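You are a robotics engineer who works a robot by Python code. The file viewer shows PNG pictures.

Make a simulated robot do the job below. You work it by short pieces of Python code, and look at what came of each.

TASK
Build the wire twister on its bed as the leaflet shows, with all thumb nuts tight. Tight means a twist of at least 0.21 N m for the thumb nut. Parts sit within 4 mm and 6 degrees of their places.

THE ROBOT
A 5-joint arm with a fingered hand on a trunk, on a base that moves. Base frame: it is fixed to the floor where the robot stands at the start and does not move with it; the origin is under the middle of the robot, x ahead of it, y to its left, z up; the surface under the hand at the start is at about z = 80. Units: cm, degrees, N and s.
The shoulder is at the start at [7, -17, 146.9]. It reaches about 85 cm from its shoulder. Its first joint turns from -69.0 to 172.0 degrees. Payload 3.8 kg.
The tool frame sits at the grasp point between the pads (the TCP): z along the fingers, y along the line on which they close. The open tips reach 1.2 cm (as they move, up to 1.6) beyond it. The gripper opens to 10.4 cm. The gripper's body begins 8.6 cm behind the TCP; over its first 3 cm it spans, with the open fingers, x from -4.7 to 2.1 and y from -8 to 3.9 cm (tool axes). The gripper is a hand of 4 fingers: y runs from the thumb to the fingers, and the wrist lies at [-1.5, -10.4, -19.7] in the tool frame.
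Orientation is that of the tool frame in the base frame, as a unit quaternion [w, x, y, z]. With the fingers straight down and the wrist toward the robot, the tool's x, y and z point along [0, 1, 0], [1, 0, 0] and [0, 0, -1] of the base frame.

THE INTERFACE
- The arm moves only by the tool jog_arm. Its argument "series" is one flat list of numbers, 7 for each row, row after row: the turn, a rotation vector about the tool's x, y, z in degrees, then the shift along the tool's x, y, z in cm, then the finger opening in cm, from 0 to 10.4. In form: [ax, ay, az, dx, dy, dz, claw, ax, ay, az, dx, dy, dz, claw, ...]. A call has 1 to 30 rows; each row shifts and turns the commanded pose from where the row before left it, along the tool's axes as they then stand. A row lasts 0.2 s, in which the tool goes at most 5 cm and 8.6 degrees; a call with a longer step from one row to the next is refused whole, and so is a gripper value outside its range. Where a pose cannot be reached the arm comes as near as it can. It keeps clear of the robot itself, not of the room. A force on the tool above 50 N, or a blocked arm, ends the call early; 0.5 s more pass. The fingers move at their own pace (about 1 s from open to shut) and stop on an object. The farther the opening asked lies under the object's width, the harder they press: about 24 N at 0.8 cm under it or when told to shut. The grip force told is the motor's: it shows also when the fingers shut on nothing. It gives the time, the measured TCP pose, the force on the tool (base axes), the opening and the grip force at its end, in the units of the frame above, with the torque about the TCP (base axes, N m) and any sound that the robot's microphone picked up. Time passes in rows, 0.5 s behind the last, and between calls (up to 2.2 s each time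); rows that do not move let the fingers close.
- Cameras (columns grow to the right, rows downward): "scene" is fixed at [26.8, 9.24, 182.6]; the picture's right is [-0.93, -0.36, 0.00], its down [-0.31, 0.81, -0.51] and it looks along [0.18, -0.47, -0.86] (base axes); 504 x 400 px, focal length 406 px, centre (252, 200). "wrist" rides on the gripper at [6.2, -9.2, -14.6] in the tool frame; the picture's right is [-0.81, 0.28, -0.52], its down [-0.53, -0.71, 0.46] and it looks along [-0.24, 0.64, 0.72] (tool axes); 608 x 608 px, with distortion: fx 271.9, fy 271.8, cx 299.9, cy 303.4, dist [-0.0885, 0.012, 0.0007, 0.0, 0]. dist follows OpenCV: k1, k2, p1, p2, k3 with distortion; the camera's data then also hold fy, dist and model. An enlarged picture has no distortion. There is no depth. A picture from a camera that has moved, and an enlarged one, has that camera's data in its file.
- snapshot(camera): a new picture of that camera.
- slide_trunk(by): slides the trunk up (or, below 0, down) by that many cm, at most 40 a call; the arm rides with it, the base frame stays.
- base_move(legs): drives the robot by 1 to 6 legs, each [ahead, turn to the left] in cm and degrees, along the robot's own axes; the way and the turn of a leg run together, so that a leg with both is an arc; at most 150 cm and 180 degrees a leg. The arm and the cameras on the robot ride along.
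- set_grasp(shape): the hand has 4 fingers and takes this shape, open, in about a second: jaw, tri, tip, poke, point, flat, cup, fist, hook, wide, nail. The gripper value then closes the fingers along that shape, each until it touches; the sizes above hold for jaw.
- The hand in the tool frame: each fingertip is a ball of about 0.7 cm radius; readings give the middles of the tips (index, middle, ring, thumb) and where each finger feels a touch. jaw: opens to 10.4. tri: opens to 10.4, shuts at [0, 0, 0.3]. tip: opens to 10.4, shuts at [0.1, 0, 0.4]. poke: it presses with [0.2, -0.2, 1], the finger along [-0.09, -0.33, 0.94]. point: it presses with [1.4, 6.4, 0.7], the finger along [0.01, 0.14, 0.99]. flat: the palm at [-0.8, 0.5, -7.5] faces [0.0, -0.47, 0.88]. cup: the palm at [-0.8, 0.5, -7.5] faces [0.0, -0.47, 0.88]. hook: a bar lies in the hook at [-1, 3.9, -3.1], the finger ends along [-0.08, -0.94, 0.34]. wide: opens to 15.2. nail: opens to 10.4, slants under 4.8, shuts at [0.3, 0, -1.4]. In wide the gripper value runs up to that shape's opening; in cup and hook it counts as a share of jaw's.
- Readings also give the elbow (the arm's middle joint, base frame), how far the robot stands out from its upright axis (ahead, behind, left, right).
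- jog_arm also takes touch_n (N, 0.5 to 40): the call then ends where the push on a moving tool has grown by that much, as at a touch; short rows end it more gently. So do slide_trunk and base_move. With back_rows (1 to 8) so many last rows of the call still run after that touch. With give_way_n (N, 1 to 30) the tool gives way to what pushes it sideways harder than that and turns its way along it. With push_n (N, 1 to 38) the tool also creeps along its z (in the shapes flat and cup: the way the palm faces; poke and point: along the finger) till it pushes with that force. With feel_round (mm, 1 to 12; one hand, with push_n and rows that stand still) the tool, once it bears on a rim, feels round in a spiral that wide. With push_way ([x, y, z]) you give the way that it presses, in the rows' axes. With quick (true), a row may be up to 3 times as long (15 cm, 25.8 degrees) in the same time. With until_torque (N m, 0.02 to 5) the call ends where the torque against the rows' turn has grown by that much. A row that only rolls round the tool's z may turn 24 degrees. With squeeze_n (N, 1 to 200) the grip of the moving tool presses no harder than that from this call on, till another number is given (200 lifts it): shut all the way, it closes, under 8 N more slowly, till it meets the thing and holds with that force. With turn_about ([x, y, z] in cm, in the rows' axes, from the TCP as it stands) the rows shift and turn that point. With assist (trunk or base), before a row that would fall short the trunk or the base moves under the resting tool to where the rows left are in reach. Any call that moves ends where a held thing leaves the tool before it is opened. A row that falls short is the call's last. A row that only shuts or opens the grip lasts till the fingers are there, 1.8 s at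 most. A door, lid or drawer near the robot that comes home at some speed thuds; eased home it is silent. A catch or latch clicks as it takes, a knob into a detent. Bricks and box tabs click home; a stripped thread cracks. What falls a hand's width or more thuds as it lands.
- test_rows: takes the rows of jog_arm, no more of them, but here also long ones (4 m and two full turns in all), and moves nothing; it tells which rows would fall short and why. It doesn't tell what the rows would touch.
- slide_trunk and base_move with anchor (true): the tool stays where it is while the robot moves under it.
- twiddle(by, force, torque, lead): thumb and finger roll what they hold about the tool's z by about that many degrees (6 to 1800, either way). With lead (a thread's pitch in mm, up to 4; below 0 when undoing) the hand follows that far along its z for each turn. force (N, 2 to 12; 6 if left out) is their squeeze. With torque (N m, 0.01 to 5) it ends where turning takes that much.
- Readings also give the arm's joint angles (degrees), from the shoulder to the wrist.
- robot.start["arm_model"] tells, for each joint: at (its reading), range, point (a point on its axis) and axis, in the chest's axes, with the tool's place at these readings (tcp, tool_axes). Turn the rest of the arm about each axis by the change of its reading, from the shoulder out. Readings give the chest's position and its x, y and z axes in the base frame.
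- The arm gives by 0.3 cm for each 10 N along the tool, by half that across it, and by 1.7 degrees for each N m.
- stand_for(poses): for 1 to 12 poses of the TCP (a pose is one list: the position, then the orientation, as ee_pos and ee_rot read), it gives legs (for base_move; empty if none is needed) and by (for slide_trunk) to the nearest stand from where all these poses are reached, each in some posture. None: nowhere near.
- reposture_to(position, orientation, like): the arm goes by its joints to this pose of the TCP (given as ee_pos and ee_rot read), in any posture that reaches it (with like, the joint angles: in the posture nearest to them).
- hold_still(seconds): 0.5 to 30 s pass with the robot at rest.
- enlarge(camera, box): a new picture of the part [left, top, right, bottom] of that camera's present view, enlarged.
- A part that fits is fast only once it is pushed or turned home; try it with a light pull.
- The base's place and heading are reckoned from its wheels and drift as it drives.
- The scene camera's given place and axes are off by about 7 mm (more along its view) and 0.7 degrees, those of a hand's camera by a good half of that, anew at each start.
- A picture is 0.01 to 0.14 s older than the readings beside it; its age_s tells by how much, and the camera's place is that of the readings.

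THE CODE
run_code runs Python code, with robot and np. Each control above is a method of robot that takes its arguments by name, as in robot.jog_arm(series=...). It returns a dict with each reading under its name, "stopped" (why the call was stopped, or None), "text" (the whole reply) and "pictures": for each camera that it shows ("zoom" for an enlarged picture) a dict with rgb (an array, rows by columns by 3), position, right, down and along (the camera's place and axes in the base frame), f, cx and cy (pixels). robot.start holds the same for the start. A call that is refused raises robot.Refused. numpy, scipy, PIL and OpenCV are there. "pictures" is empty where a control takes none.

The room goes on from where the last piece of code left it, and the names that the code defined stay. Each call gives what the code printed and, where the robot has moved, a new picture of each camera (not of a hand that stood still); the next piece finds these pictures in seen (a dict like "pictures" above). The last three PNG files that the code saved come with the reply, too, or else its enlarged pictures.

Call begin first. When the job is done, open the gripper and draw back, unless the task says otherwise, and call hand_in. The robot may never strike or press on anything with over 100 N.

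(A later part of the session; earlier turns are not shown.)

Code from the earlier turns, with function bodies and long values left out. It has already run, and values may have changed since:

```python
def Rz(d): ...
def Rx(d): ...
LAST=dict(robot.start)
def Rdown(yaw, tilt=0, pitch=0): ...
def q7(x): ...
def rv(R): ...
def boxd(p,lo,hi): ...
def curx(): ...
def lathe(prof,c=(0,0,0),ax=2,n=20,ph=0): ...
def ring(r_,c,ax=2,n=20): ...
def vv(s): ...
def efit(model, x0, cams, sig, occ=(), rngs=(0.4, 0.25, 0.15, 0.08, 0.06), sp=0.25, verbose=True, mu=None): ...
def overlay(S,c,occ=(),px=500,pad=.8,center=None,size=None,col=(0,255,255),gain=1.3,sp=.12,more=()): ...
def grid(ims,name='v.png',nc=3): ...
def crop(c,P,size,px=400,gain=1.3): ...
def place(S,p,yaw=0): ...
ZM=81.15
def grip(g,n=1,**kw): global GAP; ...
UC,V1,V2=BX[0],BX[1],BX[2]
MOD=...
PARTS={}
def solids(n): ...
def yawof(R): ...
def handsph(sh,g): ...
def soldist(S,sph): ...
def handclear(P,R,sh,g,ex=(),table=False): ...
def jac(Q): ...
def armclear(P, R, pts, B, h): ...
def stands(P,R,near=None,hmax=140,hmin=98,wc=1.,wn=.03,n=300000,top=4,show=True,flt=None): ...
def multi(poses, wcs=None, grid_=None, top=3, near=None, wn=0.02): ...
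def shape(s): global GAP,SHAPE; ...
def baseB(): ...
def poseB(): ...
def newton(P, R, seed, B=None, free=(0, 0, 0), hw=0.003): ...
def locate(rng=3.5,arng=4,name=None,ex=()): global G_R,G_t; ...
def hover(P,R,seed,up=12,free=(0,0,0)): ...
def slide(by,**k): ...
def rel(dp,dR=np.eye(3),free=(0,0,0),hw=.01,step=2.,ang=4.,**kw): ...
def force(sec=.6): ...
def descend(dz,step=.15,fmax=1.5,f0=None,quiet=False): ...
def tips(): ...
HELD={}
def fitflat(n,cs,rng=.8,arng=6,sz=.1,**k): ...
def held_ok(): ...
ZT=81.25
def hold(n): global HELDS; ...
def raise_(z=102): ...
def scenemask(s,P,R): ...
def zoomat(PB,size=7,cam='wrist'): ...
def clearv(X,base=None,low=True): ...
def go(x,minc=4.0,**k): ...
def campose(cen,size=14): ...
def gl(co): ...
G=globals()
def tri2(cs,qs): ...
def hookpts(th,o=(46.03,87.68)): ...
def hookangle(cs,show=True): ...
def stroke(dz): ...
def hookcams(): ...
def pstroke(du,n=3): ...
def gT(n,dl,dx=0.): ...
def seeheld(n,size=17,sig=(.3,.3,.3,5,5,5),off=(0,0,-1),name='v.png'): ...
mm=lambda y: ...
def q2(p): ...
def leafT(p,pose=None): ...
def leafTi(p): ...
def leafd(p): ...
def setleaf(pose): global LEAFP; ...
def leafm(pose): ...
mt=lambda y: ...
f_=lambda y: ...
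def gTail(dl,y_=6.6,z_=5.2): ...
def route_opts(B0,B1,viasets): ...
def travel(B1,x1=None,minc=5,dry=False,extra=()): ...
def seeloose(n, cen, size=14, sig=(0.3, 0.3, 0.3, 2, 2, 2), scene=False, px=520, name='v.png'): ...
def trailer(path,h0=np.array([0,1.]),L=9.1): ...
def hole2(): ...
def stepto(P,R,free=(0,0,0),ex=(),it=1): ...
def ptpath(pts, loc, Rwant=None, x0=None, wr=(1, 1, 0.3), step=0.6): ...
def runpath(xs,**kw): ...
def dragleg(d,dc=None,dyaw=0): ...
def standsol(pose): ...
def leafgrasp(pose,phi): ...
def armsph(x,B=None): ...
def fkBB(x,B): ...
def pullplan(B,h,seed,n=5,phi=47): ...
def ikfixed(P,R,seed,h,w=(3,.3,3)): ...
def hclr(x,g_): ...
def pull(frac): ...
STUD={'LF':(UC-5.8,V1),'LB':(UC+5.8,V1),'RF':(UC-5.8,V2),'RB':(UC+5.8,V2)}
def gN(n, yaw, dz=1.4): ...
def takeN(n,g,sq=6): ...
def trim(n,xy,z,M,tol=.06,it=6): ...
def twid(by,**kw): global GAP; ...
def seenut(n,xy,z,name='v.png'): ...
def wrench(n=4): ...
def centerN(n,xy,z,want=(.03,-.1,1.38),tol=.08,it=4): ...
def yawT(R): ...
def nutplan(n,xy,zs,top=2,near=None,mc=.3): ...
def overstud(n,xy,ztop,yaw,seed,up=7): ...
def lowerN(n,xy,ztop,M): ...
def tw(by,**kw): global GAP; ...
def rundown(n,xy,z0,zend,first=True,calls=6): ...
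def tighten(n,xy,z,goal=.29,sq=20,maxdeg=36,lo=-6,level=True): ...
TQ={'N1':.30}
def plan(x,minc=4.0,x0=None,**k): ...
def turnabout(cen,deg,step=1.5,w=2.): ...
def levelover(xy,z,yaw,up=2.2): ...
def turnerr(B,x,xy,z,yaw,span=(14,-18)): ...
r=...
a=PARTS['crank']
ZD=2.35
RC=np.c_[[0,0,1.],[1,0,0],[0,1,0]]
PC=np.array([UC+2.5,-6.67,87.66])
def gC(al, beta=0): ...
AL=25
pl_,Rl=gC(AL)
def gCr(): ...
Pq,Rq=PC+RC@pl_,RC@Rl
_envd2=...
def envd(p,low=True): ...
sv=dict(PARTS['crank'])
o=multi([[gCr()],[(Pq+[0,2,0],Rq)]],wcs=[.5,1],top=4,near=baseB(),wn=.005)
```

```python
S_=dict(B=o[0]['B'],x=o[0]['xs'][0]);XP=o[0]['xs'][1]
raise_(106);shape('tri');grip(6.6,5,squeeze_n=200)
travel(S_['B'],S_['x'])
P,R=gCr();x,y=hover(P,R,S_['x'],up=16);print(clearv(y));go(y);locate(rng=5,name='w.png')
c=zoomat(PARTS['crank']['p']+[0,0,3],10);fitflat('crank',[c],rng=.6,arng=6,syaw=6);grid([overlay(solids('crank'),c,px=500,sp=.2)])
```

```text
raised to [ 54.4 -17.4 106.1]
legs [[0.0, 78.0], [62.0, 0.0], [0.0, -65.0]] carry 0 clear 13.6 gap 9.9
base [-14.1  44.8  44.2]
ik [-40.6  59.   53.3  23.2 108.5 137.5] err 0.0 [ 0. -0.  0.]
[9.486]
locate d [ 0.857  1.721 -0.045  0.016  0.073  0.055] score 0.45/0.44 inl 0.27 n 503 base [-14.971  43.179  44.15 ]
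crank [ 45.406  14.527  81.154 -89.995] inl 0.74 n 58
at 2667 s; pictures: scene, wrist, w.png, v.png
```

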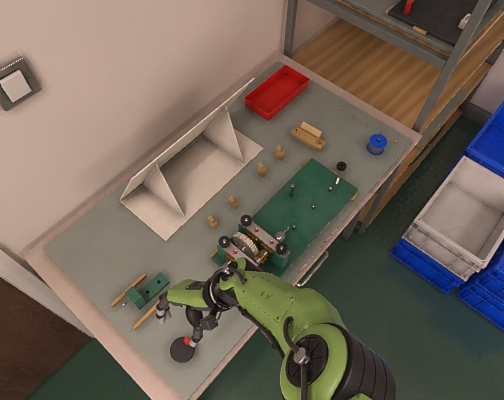

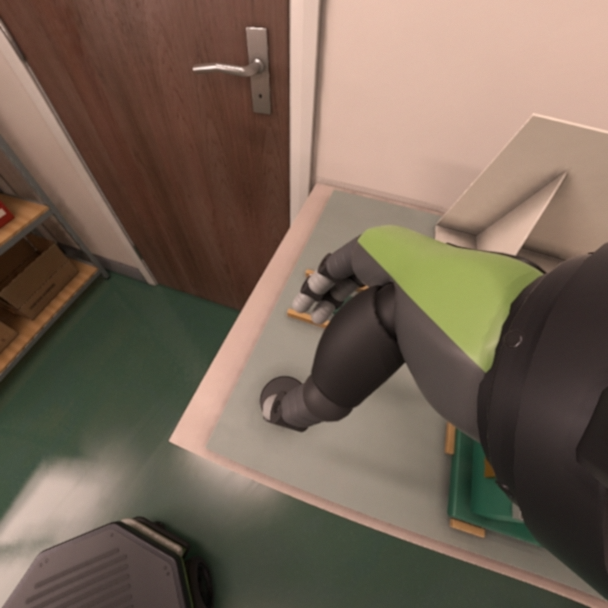

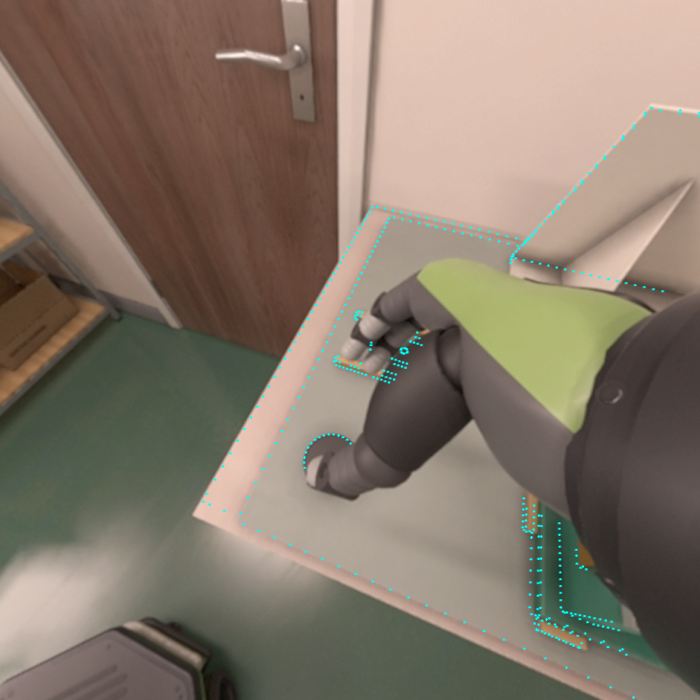

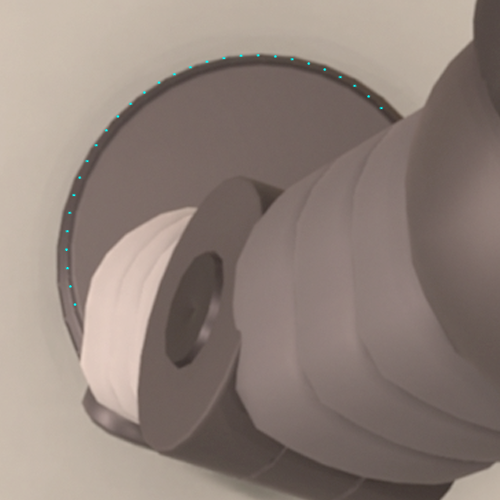

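```python
PARTS['crank'].update(p=np.array([45.6,14.54,ZM]),R=Rz(-92))
P,R=gCr();stepto(P+[-2,-4,8.5],R,ex=['crank'],it=1)
cen=PARTS['crank']['p']+[0,0,3];cw=zoomat(cen,10);csn=scenemask(zoomat(cen,10,'scene'),*poseB())
def crankm2(d):
    rh,h1,rd,h2,e,rk,h3,ch=d;return [lathe([(rh,0),(rh,h1)]),lathe([(rd-ch,h1),(rd,h1+ch),(rd,h2-ch),(rd-ch,h2)],n=32),lathe([(rk*.8,h2),(rk,h3-1),(rk*.85,h3)],(e,0,0),n=14)]
d0=[1.22,1.86,2.76,2.84,1.96,.65,6.23,.1]
y=efit(lambda y:place(crankm2(y[4:]),y[:3],y[3]),np.r_[45.6,14.54,ZM,-92,d0],[cw],[.4,.4,.05,5,.05,.1,.1,.1,.05,.05,.1,.03],rngs=(.4,.25,.15,.1,.06),sp=.1)
grid([overlay(place(crankm2(y[4:]),y[:3],y[3]),c,center=cen,size=9,px=650,sp=.2) for c in (cw,csn)])
```

```text
arm clear 15.6 [('leaf', 23.75), ('doorhandle', 43.62)] moveB x [-40.4  57.9  48.   28.6 107.5 146.1] err [-0.127 -0.021 -0.095] [-0.37  -0.144 -0.04 ] F [-0.1, 0.2, 0.0]
fit n=367 inl=0.47 x [ 45.608  14.581  81.153 -90.941   1.22    1.835   2.792   2.879   1.973   0.677   6.229   0.068] sd [0.042 0.02  0.05  1.15  0.05  0.087 0.02  0.076 0.023 0.019 0.08  0.018]
at 2670 s; pictures: scene, wrist, v.png
```

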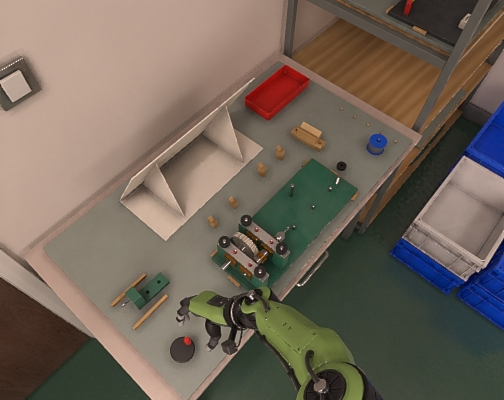

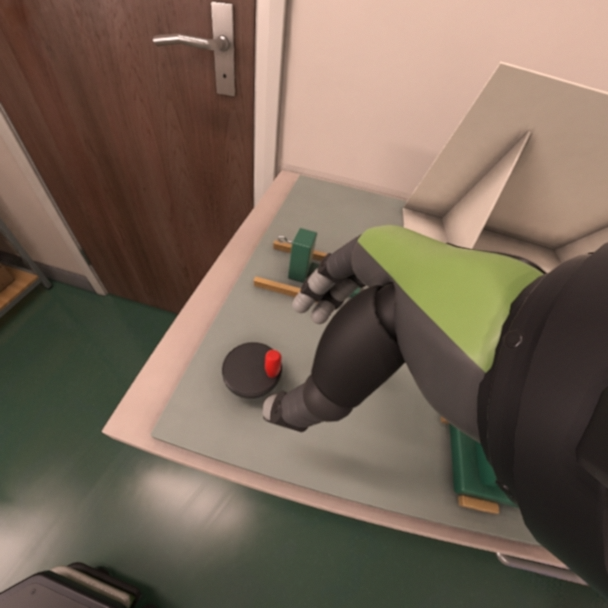

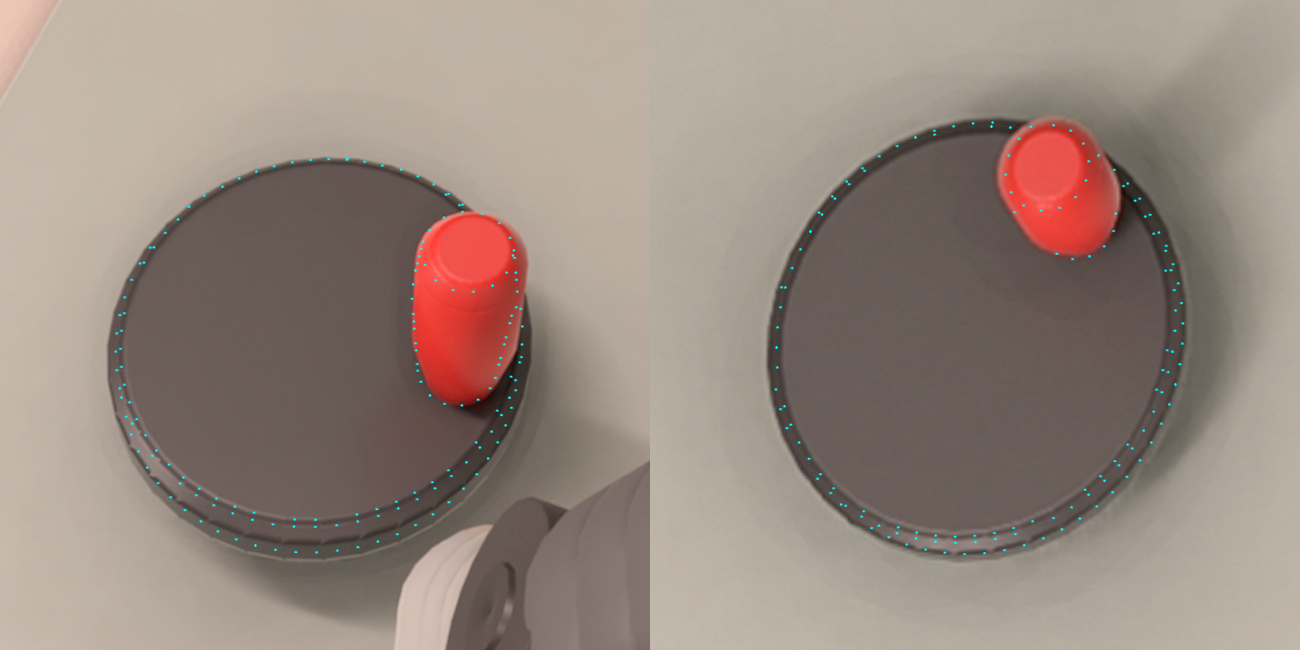

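```python
def crankm2(d):
    rh,h1,rd,ha,hb,rt,h2,e,r0,rk,hk1,hk2,r3,h3=d
    return [lathe([(rh,0),(rh,h1)]),lathe([(rt,h1),(rd,ha),(rd,hb),(rt,h2)],n=32),lathe([(r0,h2),(rk,hk1),(rk,hk2),(r3,h3)],(e,0,0),n=16),ring(rt,(0,0,h2),n=32),ring(r3,(e,0,h3),n=16)]
d0=[1.22,1.86,2.94,2.1,2.62,2.69,2.86,1.98,.58,.75,4.,5.8,.46,6.25]
y=efit(lambda y:place(crankm2(y[6:]),y[:3]+0,y[3]),np.r_[45.6,14.55,ZM,-91.5,0,0,d0],[cw,csn],[.3,.3,.02,4,0,0,.02,.05,.08,.15,.1,.05,.08,.05,.05,.05,.3,.15,.05,.08],rngs=(.15,.1,.06,.05),sp=.1)
grid([overlay(place(crankm2(y[6:]),y[:3],y[3]),c,center=cen,size=9,px=650,sp=.2) for c in (cw,csn)])
```

```text
fit n=862 inl=0.75 x [ 45.57   14.572  81.149 -88.065   0.      0.      1.22    1.86    2.923   2.146   2.618   2.679   2.844   2.012   0.554   0.727   3.91    5.798   0.479
   6.245] sd [0.01  0.006 0.019 0.632 0.    0.    0.02  0.05  0.006 0.05  0.034 0.006 0.032 0.012 0.023 0.012 0.16  0.078 0.022 0.06 ]
at 2670 s; pictures: v.png
```

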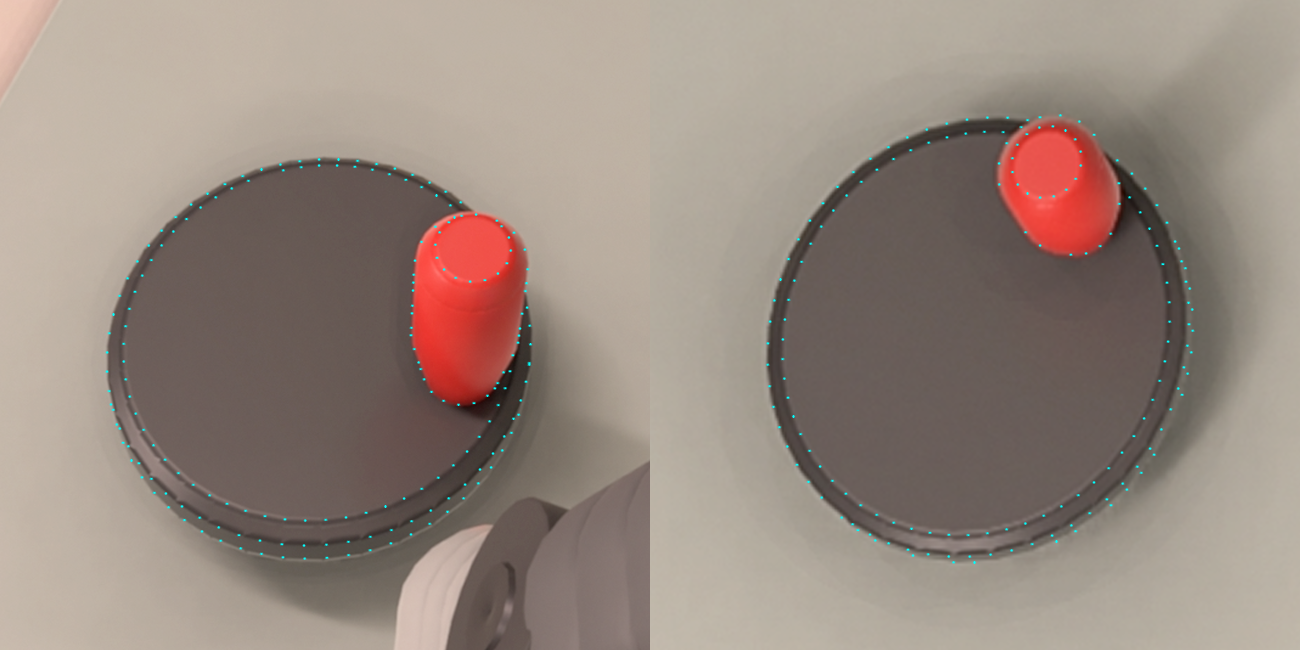

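```python
import inspect
import os
from PIL import Image
for cam in ['scene','wrist']:
    r=robot.snapshot(camera=cam)
    Image.fromarray(r['pictures'][cam]['rgb']).save(cam+'_now.png')
print(r['text'][:1500])
print(poseB(),baseB(),curx())
```

```text
taken
(array([43.722, 10.405, 92.48 ]), array([[ 0.032,  0.999,  0.012],
       [ 0.903, -0.034,  0.428],
       [ 0.428, -0.003, -0.904]])) [-14.946  43.276  44.15 ] [-40.4   57.9   48.    28.6  107.5  146.08]
at 2670 s; pictures: scene_now.png, wrist_now.png
```

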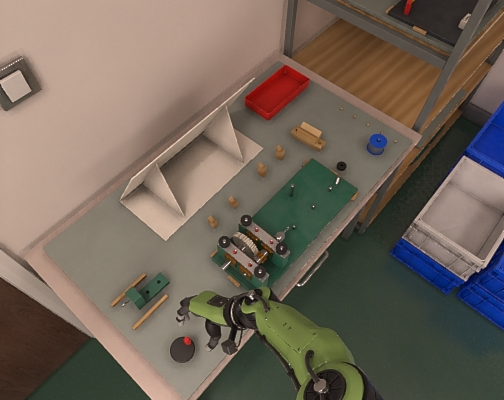

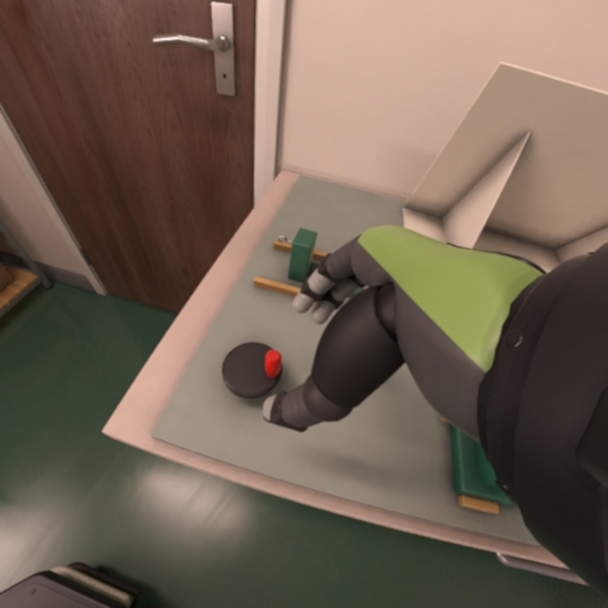

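```python
print(os.getcwd())
for f in ['leaf.png','l1.png','l2.png','l3.png','lab.png']:
    print(f,Image.open(f).size)
print(sorted(os.listdir('pics'))[:10],len(os.listdir('pics')))
Image.open('leaf.png').save('r1.png');Image.open('l2.png').save('r2.png');Image.open('l3.png').save('r3.png')
```

```text
/workdir/runs/start0
leaf.png (1761, 1321)
l1.png (1473, 832)
l2.png (1473, 832)
l3.png (1330, 740)
lab.png (1050, 350)
['000_scene.json', '000_scene.png', '000_wrist.json', '000_wrist.png', '001_scene.json', '001_scene.png', '001_wrist.json', '001_wrist.png', '002_zoom.json', '002_zoom.png'] 1900
at 2670 s; pictures: r1.png, r2.png, r3.png
```

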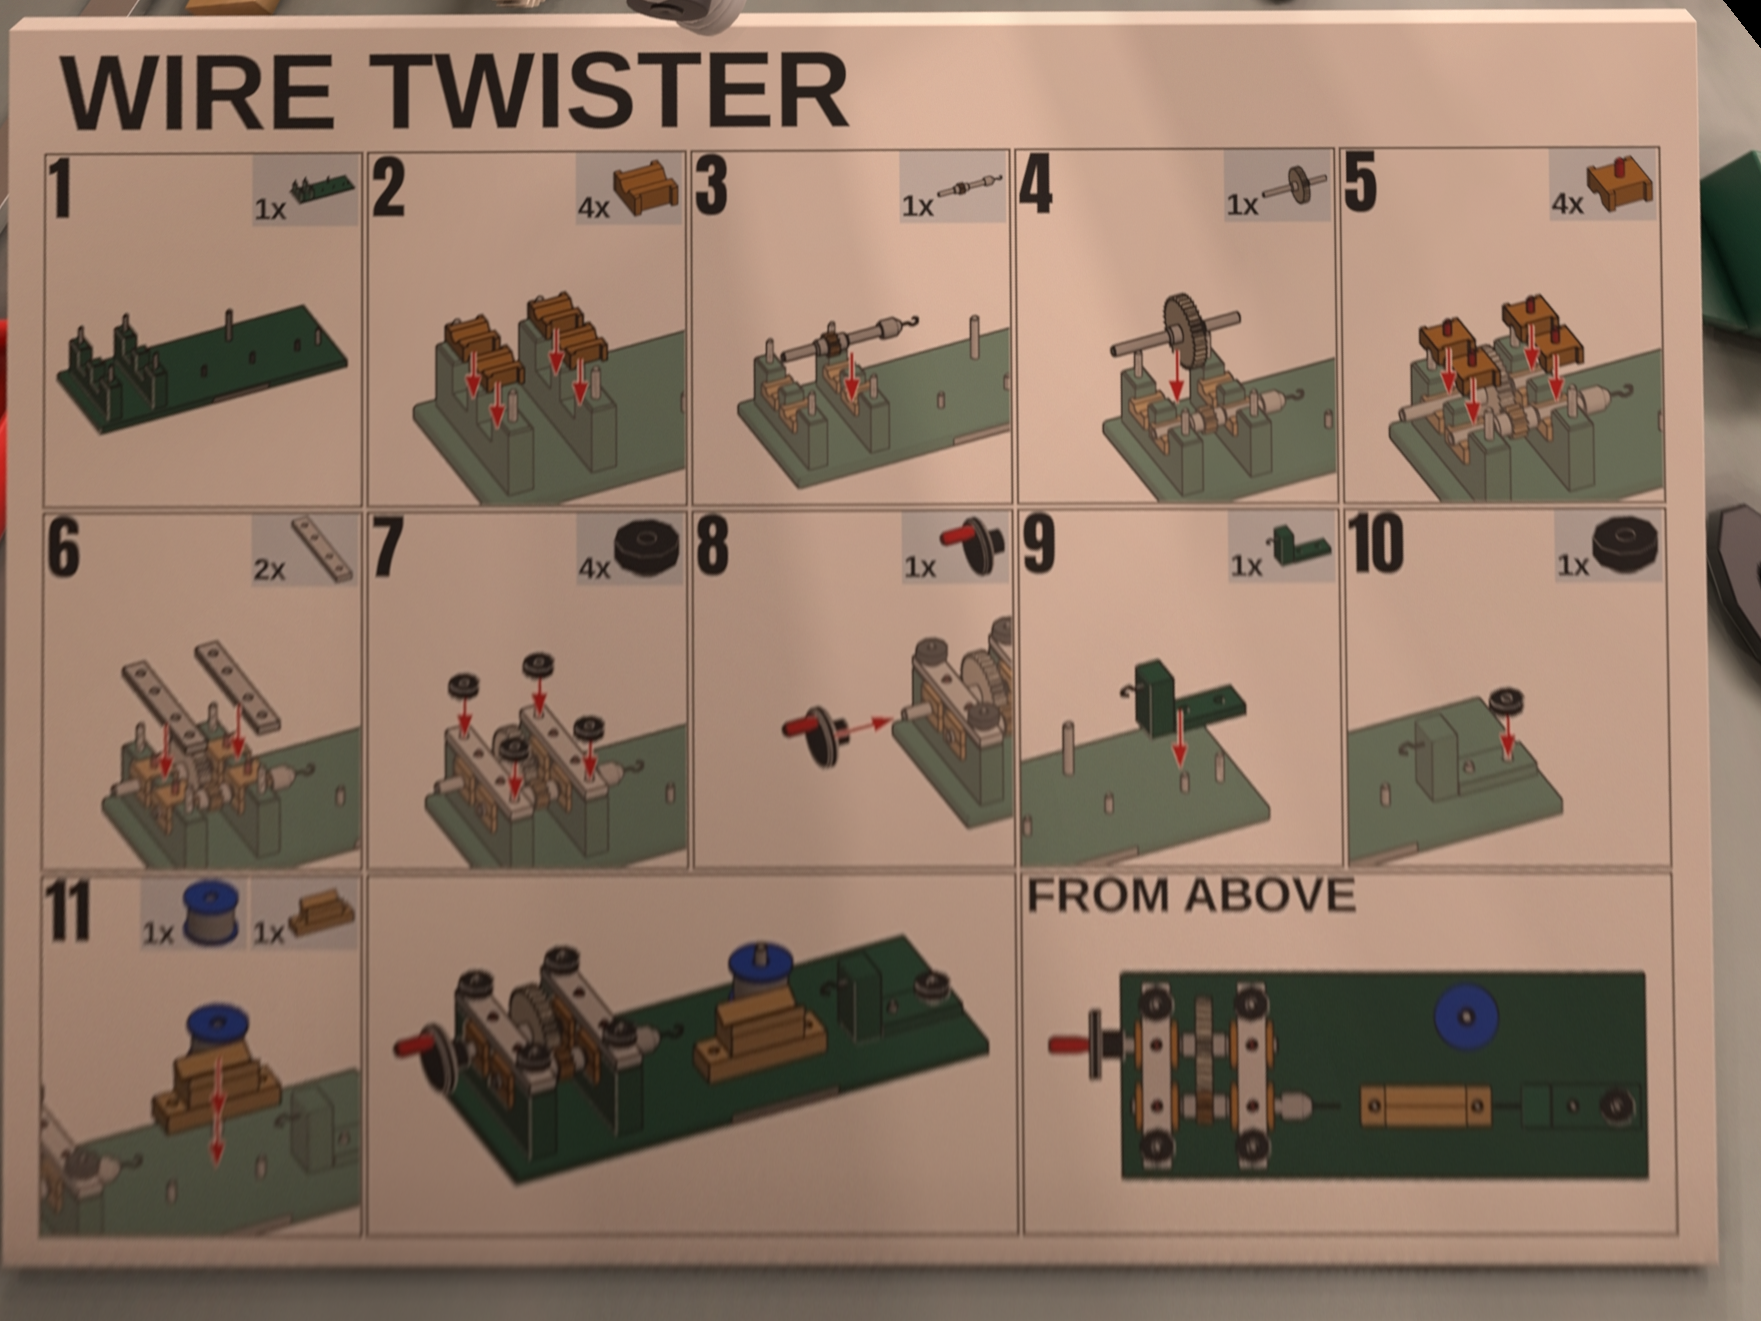

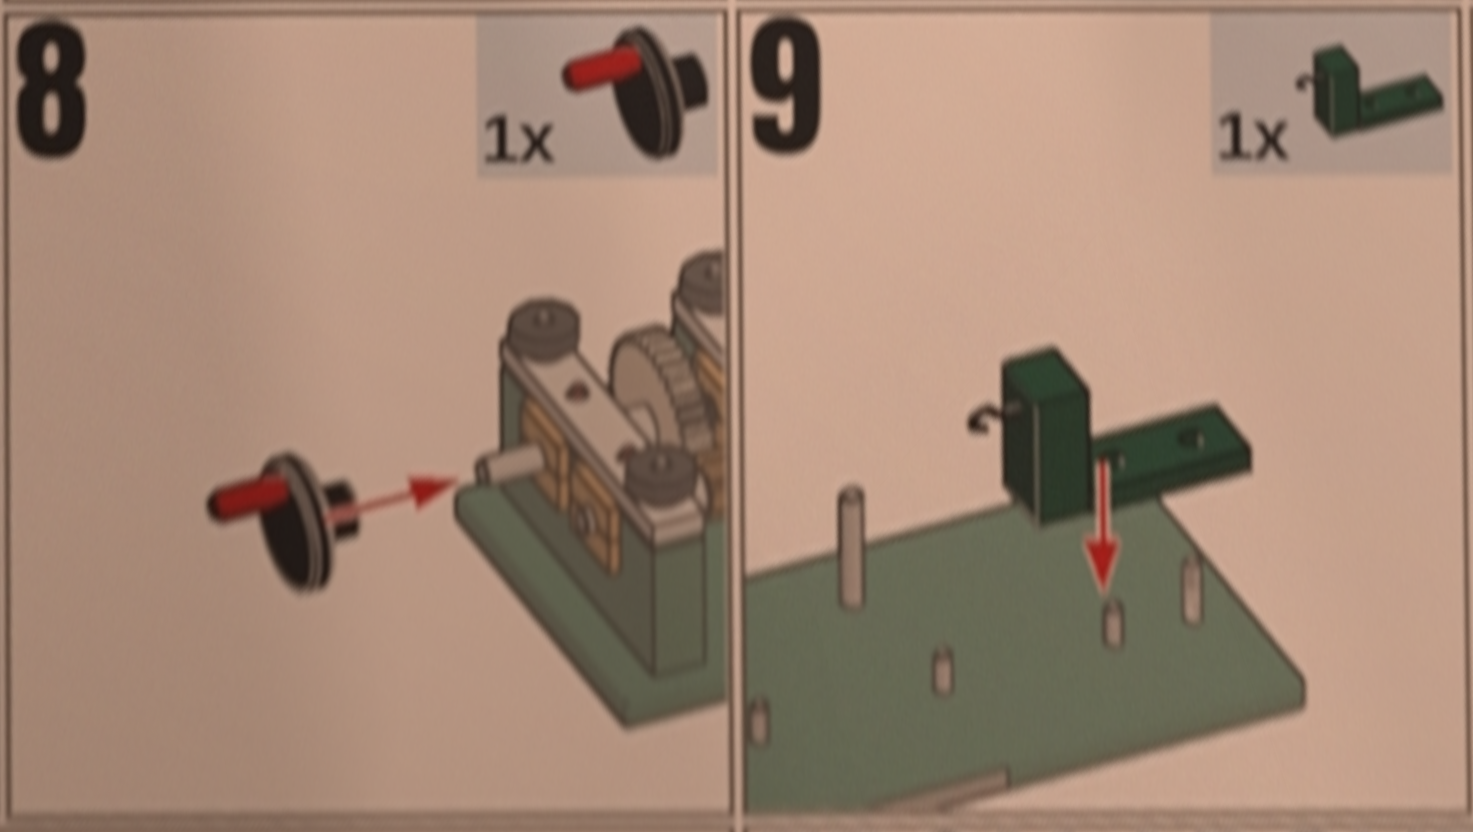

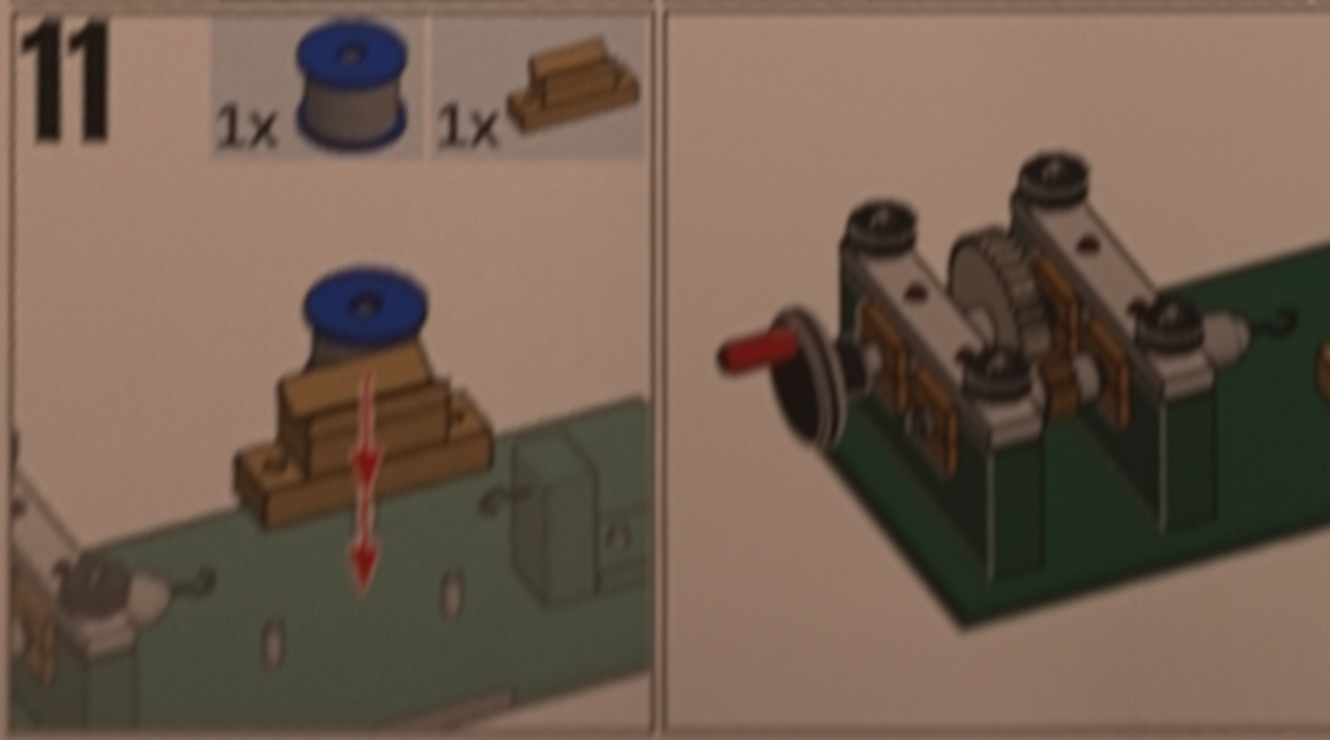

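```python
DC=[1.22,1.86,2.923,2.146,2.618,2.679,2.844,2.012,0.554,0.727,3.91,5.798,0.479,6.245]
MOD['crank']=crankm2(DC)
PARTS['crank']['p']=np.array([45.57,14.57,81.15]);PARTS['crank']['R']=Rz(-90)
c=zoomat(PARTS['crank']['p']+[0,0,3],10);fitflat('crank',[c],rng=.3,arng=4,syaw=8)
print(PARTS['crank'],yawof(PARTS['crank']['R']))
overlay(solids('crank'),c,px=700,sp=.25).save('v.png') if hasattr(overlay(solids('crank'),c,px=700,sp=.25),'save') else grid([overlay(solids('crank'),c,px=700,sp=.25)])
print(tips())
XP=np.array([-42,72,75,-65,57,128.])
for al in [10,15,20,25]:
    pl_,Rl=gC(al);P,R=gCr();x,ep,er=newton(P,R,curx());Pq,Rq=PC+RC@pl_,RC@Rl;x2,ep2,er2=newton(Pq,Rq,XP)
    print(al,'pick',x.round(0),round(ep,2),er.round(1),'place',x2.round(0),round(ep2,2),er2.round(1),handclear(Pq,Rq,'tri',7,['crank'],True),handclear(P,R,'tri',7,['crank'],True))
```

```text
crank [ 45.553  14.554  81.188 -88.098] inl 0.95 n 353
{'k': 'crank', 'p': array([45.553, 14.554, 81.188]), 'R': array([[ 0.033,  0.999,  0.   ],
       [-0.999,  0.033,  0.   ],
       [ 0.   ,  0.   ,  1.   ]]), 'on': True} -88.09840236729752
['fingertips: [[0.79, 3.9, 0.39], [-0.89, 4.08, 0.36], [-2.55, -0.78, -5.58], [0.07, -3.97, 0.26]]']
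10 pick [-47.  66.  70.   1. 105. 137.] 0.0 [-0.  0. -0.] place [-50.  80.  78. -76.  57. 121.] 0.0 [-0.  0. -0.] [('bench', 0.4), ('spin', 2.36), ('L2', 2.62)] [('bench', 1.53), ('leaf', 21.91), ('doorhandle', 39.35)]
15 pick [-46.  64.  65.   8. 106. 137.] 0.0 [-0. -0.  0.] place [-48.  77.  77. -72.  57. 123.] 0.0 [ 0.  0. -0.] [('bench', 1.8), ('spin', 2.36), ('U1', 2.62)] [('bench', 1.44), ('stat', 6.26), ('leaf', 21.75)]
20 pick [-44.  63.  61.  16. 107. 136.] 0.0 [-0. -0.  0.] place [-45.  75.  75. -67.  58. 125.] 0.0 [ 0.  0. -0.] [('spin', 2.35), ('U1', 2.62), ('L2', 2.62)] [('bench', 1.37), ('stat', 6.22), ('leaf', 21.34)]
25 pick [-42.  62.  56.  24. 109. 136.] 0.0 [-0. -0.  0.] place [-43.  72.  72. -62.  58. 127.] 0.0 [ 0.  0. -0.] [('spin', 2.35), ('U1', 2.62), ('L2', 2.62)] [('bench', 1.29), ('stat', 6.19), ('leaf', 21.04)]
at 2670 s; pictures: v.png
```

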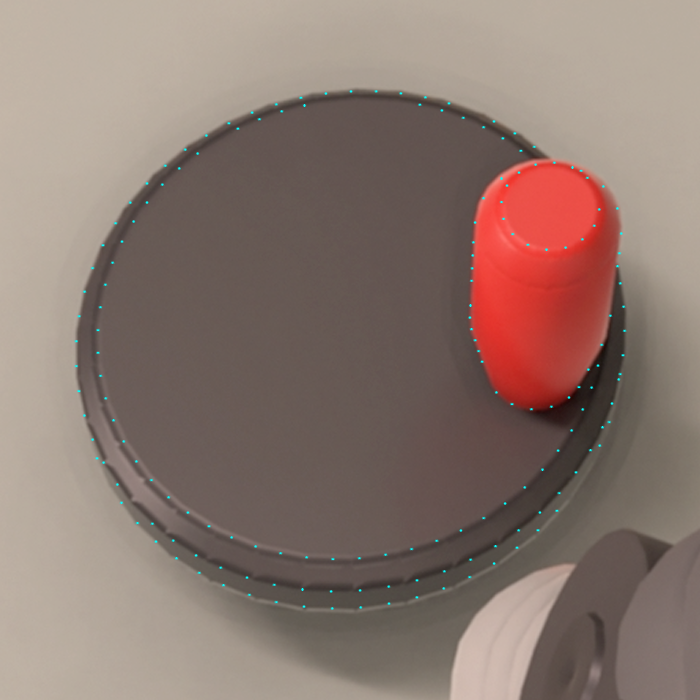

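```python
AL=20;pl_,Rl=gC(AL)
grip(7.4)
P,R=gCr();print(P,R)
Pq,Rq=PC+RC@pl_,RC@Rl;x2,ep2,er2=newton(Pq,Rq,XP);XP=x2
Q=q7(x2)[None];Pc,Rc,pts,J=jac(Q);print('arm clear at place',armclear(Pc,Rc,pts,baseB()[None],x2[5:6])[0],x2)
stepto(P+[0,0,7.5],R,ex=['crank'])
stepto(P+[0,0,3],R,ex=['crank'],it=2)
c=zoomat(PARTS['crank']['p']+[0,0,3],11);fitflat('crank',[c],rng=.4,arng=3,syaw=8)
P1,R1=poseB();P,R=gCr();print('need',P-P1,np.degrees(rv(R@R1.T)),tips())
grid([overlay(solids('crank'),c,px=600,sp=.25),crop(zoomat(P,14,'scene'),P,14,600)])
```

```text
[45.557 14.428 83.898] [[-0.031  0.999 -0.011]
 [ 0.939  0.033  0.342]
 [ 0.342  0.    -0.94 ]]
arm clear at place 3.4541521301675946 [-45.584  75.018  74.857 -67.305  57.693 125.029]
arm clear 17.2 [('leaf', 22.53), ('doorhandle', 39.31)] moveB x [-43.3  62.2  60.4  16.  106.3 144.2] err [0.133 0.243 0.068] [0.056 0.332 0.129] F [0.0, 0.4, -1.0]
arm clear 14.0 [('leaf', 21.93), ('doorhandle', 39.34)] moveB x [-44.2  63.3  61.1  16.2 107.1 139.3] err [ 0.08  -0.125  0.068] [-0.006 -0.071 -0.523] F [-0.6, -0.3, 0.4]
crank [ 45.357  14.467  81.164 -87.086] inl 0.91 n 172
need [-0.113 -0.213 -2.932] [-0.005 -0.07   0.49 ] ['fingertips: [[0.77, 4.41, 0.4], [-0.92, 4.45, 0.43], [-2.55, -0.78, -5.58], [-0.01, -4.56, 0.25]]']
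at 2676 s; pictures: scene, wrist, v.png
```

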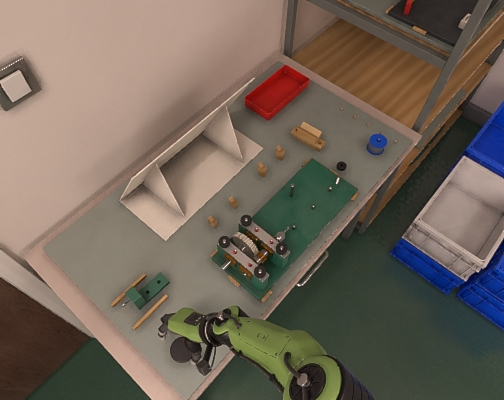

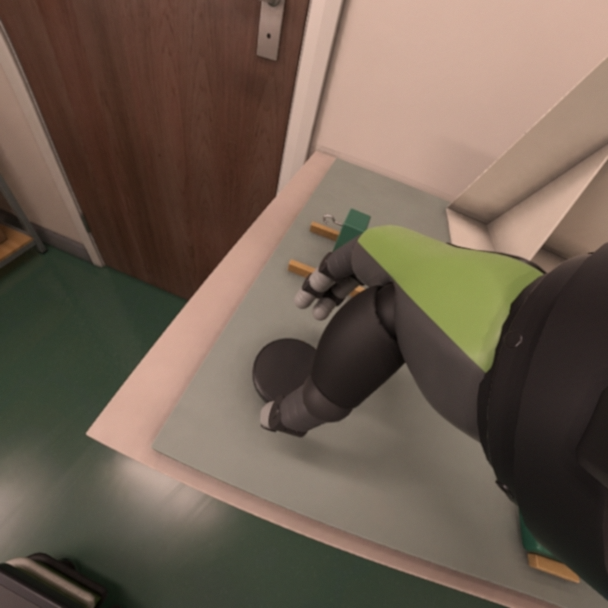

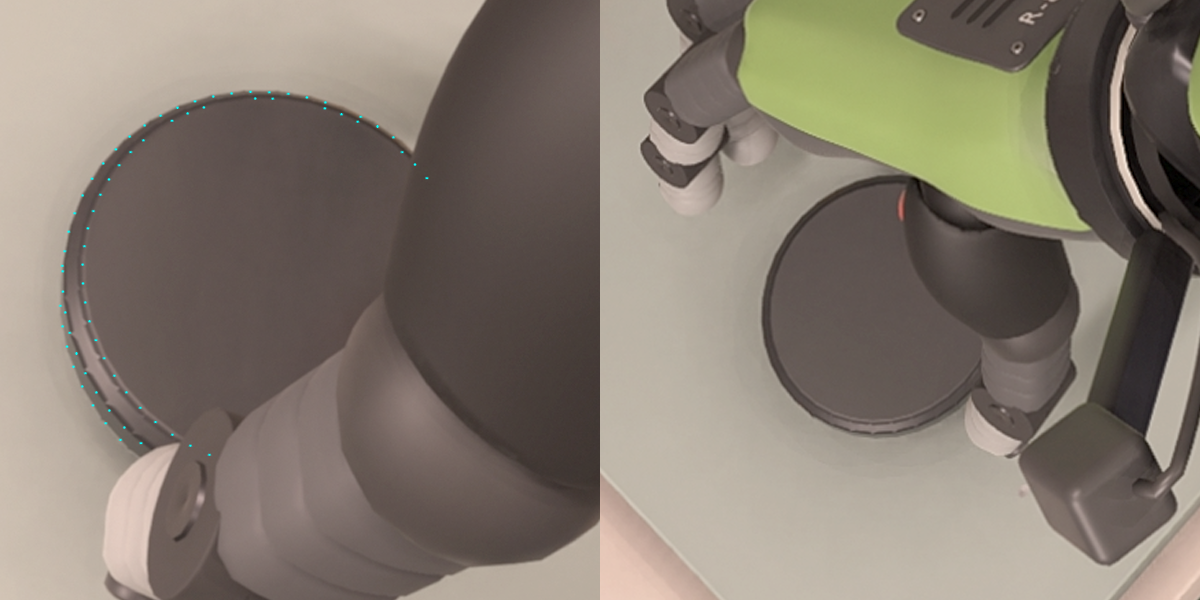

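```python
P,R=gCr();print(handclear(P,R,'tri',7.4,[]),handclear(P,R,'tri',5.8,[]))
s=handsph('tri',5.8);s=np.c_[s[:,:3]@R.T+P,s[:,3]];d=soldist(solids('crank')[2:3],s);print('handle clear',d.min(),handsph('tri',5.8)[d.argmin()])
P1,R1=poseB();rel([*(P-P1)[:2],0])
P1,R1=poseB();descend(P1[2]-P[2]-.5,step=.6)
c=zoomat(PARTS['crank']['p']+[0,0,2.5],10);fitflat('crank',[c],rng=.3,arng=0,syaw=1)
P1,R1=poseB();P,R=gCr();print('need',P-P1,np.degrees(rv(R@R1.T)),tips(),PARTS['crank']['p'])
grid([overlay(solids('crank'),c,px=600,sp=.25),crop(zoomat(P,14,'scene'),P,14,600)])
```

```text
[('crank', 0.55), ('stat', 6.2), ('leaf', 21.34)] [('crank', -0.02), ('leaf', 21.44), ('doorhandle', 40.18)]
handle clear 0.5493932881277436 [-2.633  0.333 -4.033  0.733]
86.27:(0.2 0.2 0.2) 85.54:(0.3 -0.7 0.1) 85.07:(-0.2 -0.2 -0.4) 84.28:(0.1 -0.6 -0.1)
crank [ 45.341  14.344  81.088 -87.066] inl 0.72 n 219
need [-0.033  0.008 -0.382] [0.02  0.181 0.553] ['fingertips: [[0.77, 4.41, 0.4], [-0.92, 4.45, 0.43], [-2.55, -0.78, -5.58], [-0.01, -4.56, 0.25]]'] [45.341 14.344 81.088]
at 2683 s; pictures: scene, wrist, v.png
```

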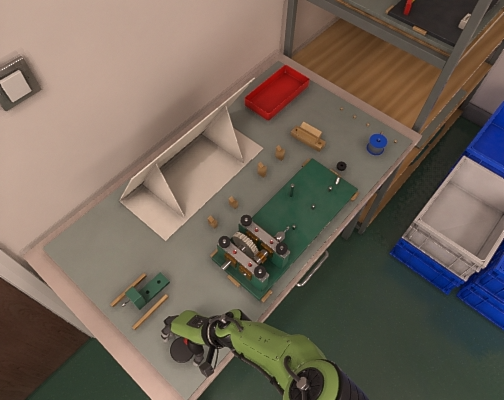

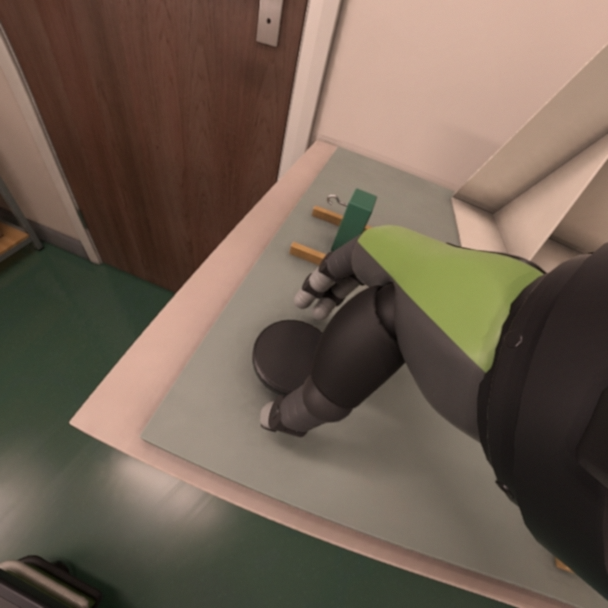

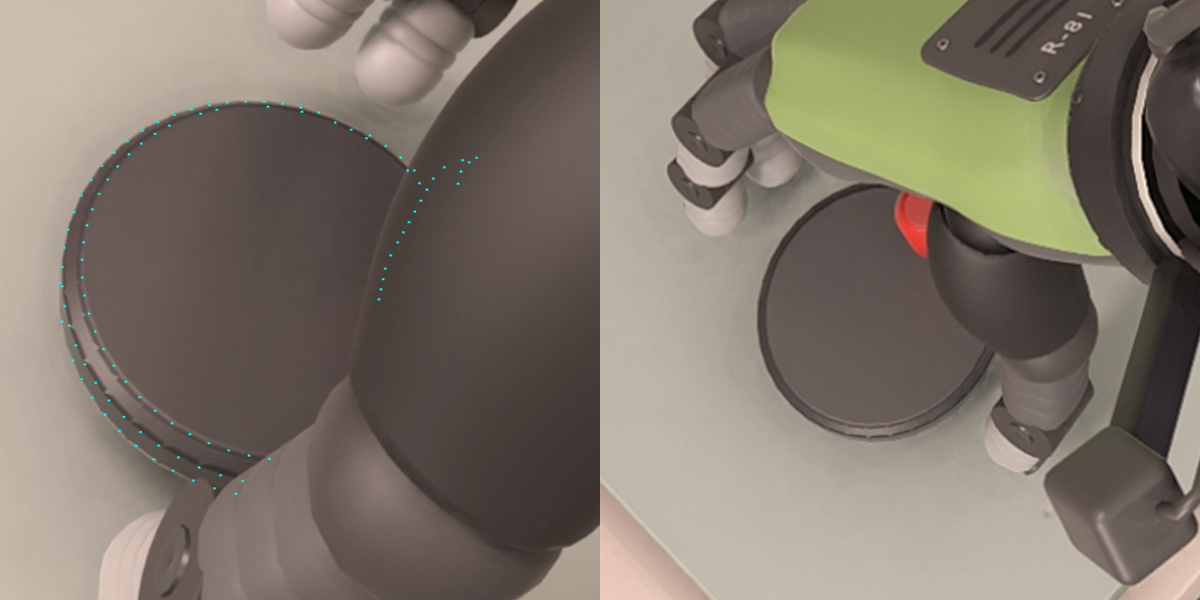

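```python
descend(.42,step=.42)
grip(6.4);grip(0,n=1,squeeze_n=5);print(LAST['finger_gap'],tips(),force())
c=zoomat(PARTS['crank']['p']+[0,0,2.5],10);fitflat('crank',[c],rng=.3,arng=0,syaw=1)
P1,R1=poseB();a=PARTS['crank'];HELD['crank']=(R1.T@(a['p']-P1),R1.T@a['R']);print(HELD['crank'],P1)
grid([overlay(solids('crank'),c,px=600,sp=.25),crop(zoomat(P,14,'scene'),P,14,600)])
```

```text
83.95:(-0.1 0.0 -0.5)
5.27 ['fingertips: [[0.85, 3.34, 0.35], [-0.88, 3.32, 0.38], [-2.53, -0.68, -6.03], [0.06, -3.32, 0.37]]', 'touch: [[0.83, 2.74, 0.39], [-0.78, 2.85, 0.41], -, [0.12, -2.84, 0.35]]'] [ 0.005 -0.117  0.23 ]
crank [ 45.43   14.431  81.102 -87.072] inl 0.80 n 189
(array([-0.802,  0.066,  2.75 ]), array([[-0.94 ,  0.01 ,  0.342],
       [ 0.013,  1.   ,  0.008],
       [-0.342,  0.012, -0.94 ]])) [45.347 14.239 83.96 ]
at 2687 s; pictures: scene, wrist, v.png
```

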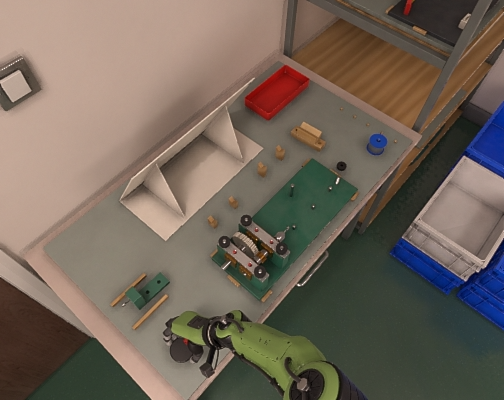

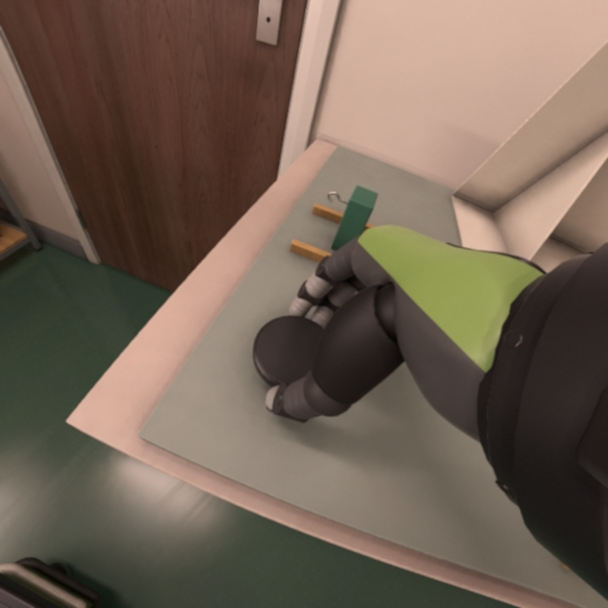

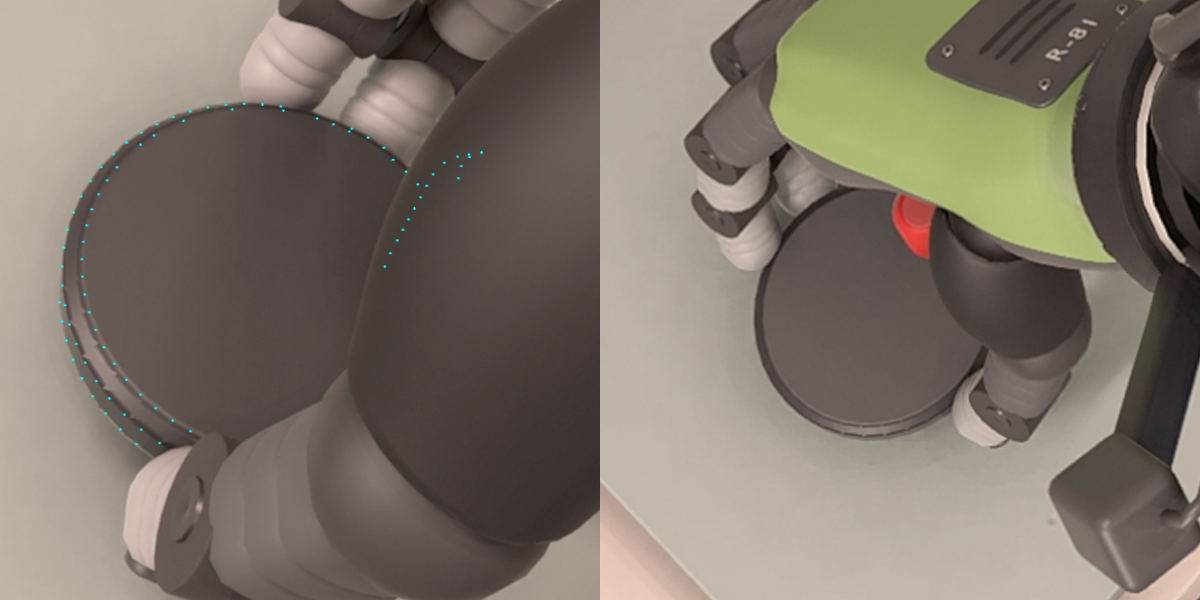

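```python
f0=force()
grip(0,n=2,squeeze_n=12);print(LAST['finger_gap'],tips(),LAST.get('grip_force'))
slide(.5);print(force()-f0);held_ok()
slide(2.5);print(force()-f0);held_ok()
PARTS['crank']['on']=False;hold('crank')
seeheld('crank',size=12,off=(0,0,0))
```

```text
5.08 ['fingertips: [[0.8, 3.31, 0.39], [-0.88, 3.32, 0.38], [-2.52, -0.41, -6.53], [0.07, -3.25, 0.31]]', 'touch: [[0.82, 2.85, 0.4], [-0.85, 2.81, 0.42], -, [0.06, -2.82, 0.31]]'] 11.6
[-0.295  0.397 -0.11 ]
gap 5.02 ['touch: [[0.86, 2.8, 0.34], [-0.77, 2.84, 0.45], -, [0.09, -2.83, 0.31]]']
[-0.017  0.588 -0.57 ]
gap 5.02 ['touch: [[0.81, 2.8, 0.41], [-0.83, 2.81, 0.42], -, [0.08, -2.76, 0.31]]']
inhand [-0.95  0.2   2.78] d [-0.15  0.14  0.03 -0.5  -3.48 -0.88] inl 0.79 n 229
   tilt [-3.5 -0.6  0. ] gap 5.02 ['touch: [[0.81, 2.8, 0.41], [-0.83, 2.81, 0.42], -, [0.08, -2.76, 0.31]]']
at 2692 s; pictures: scene, wrist, v.png
```

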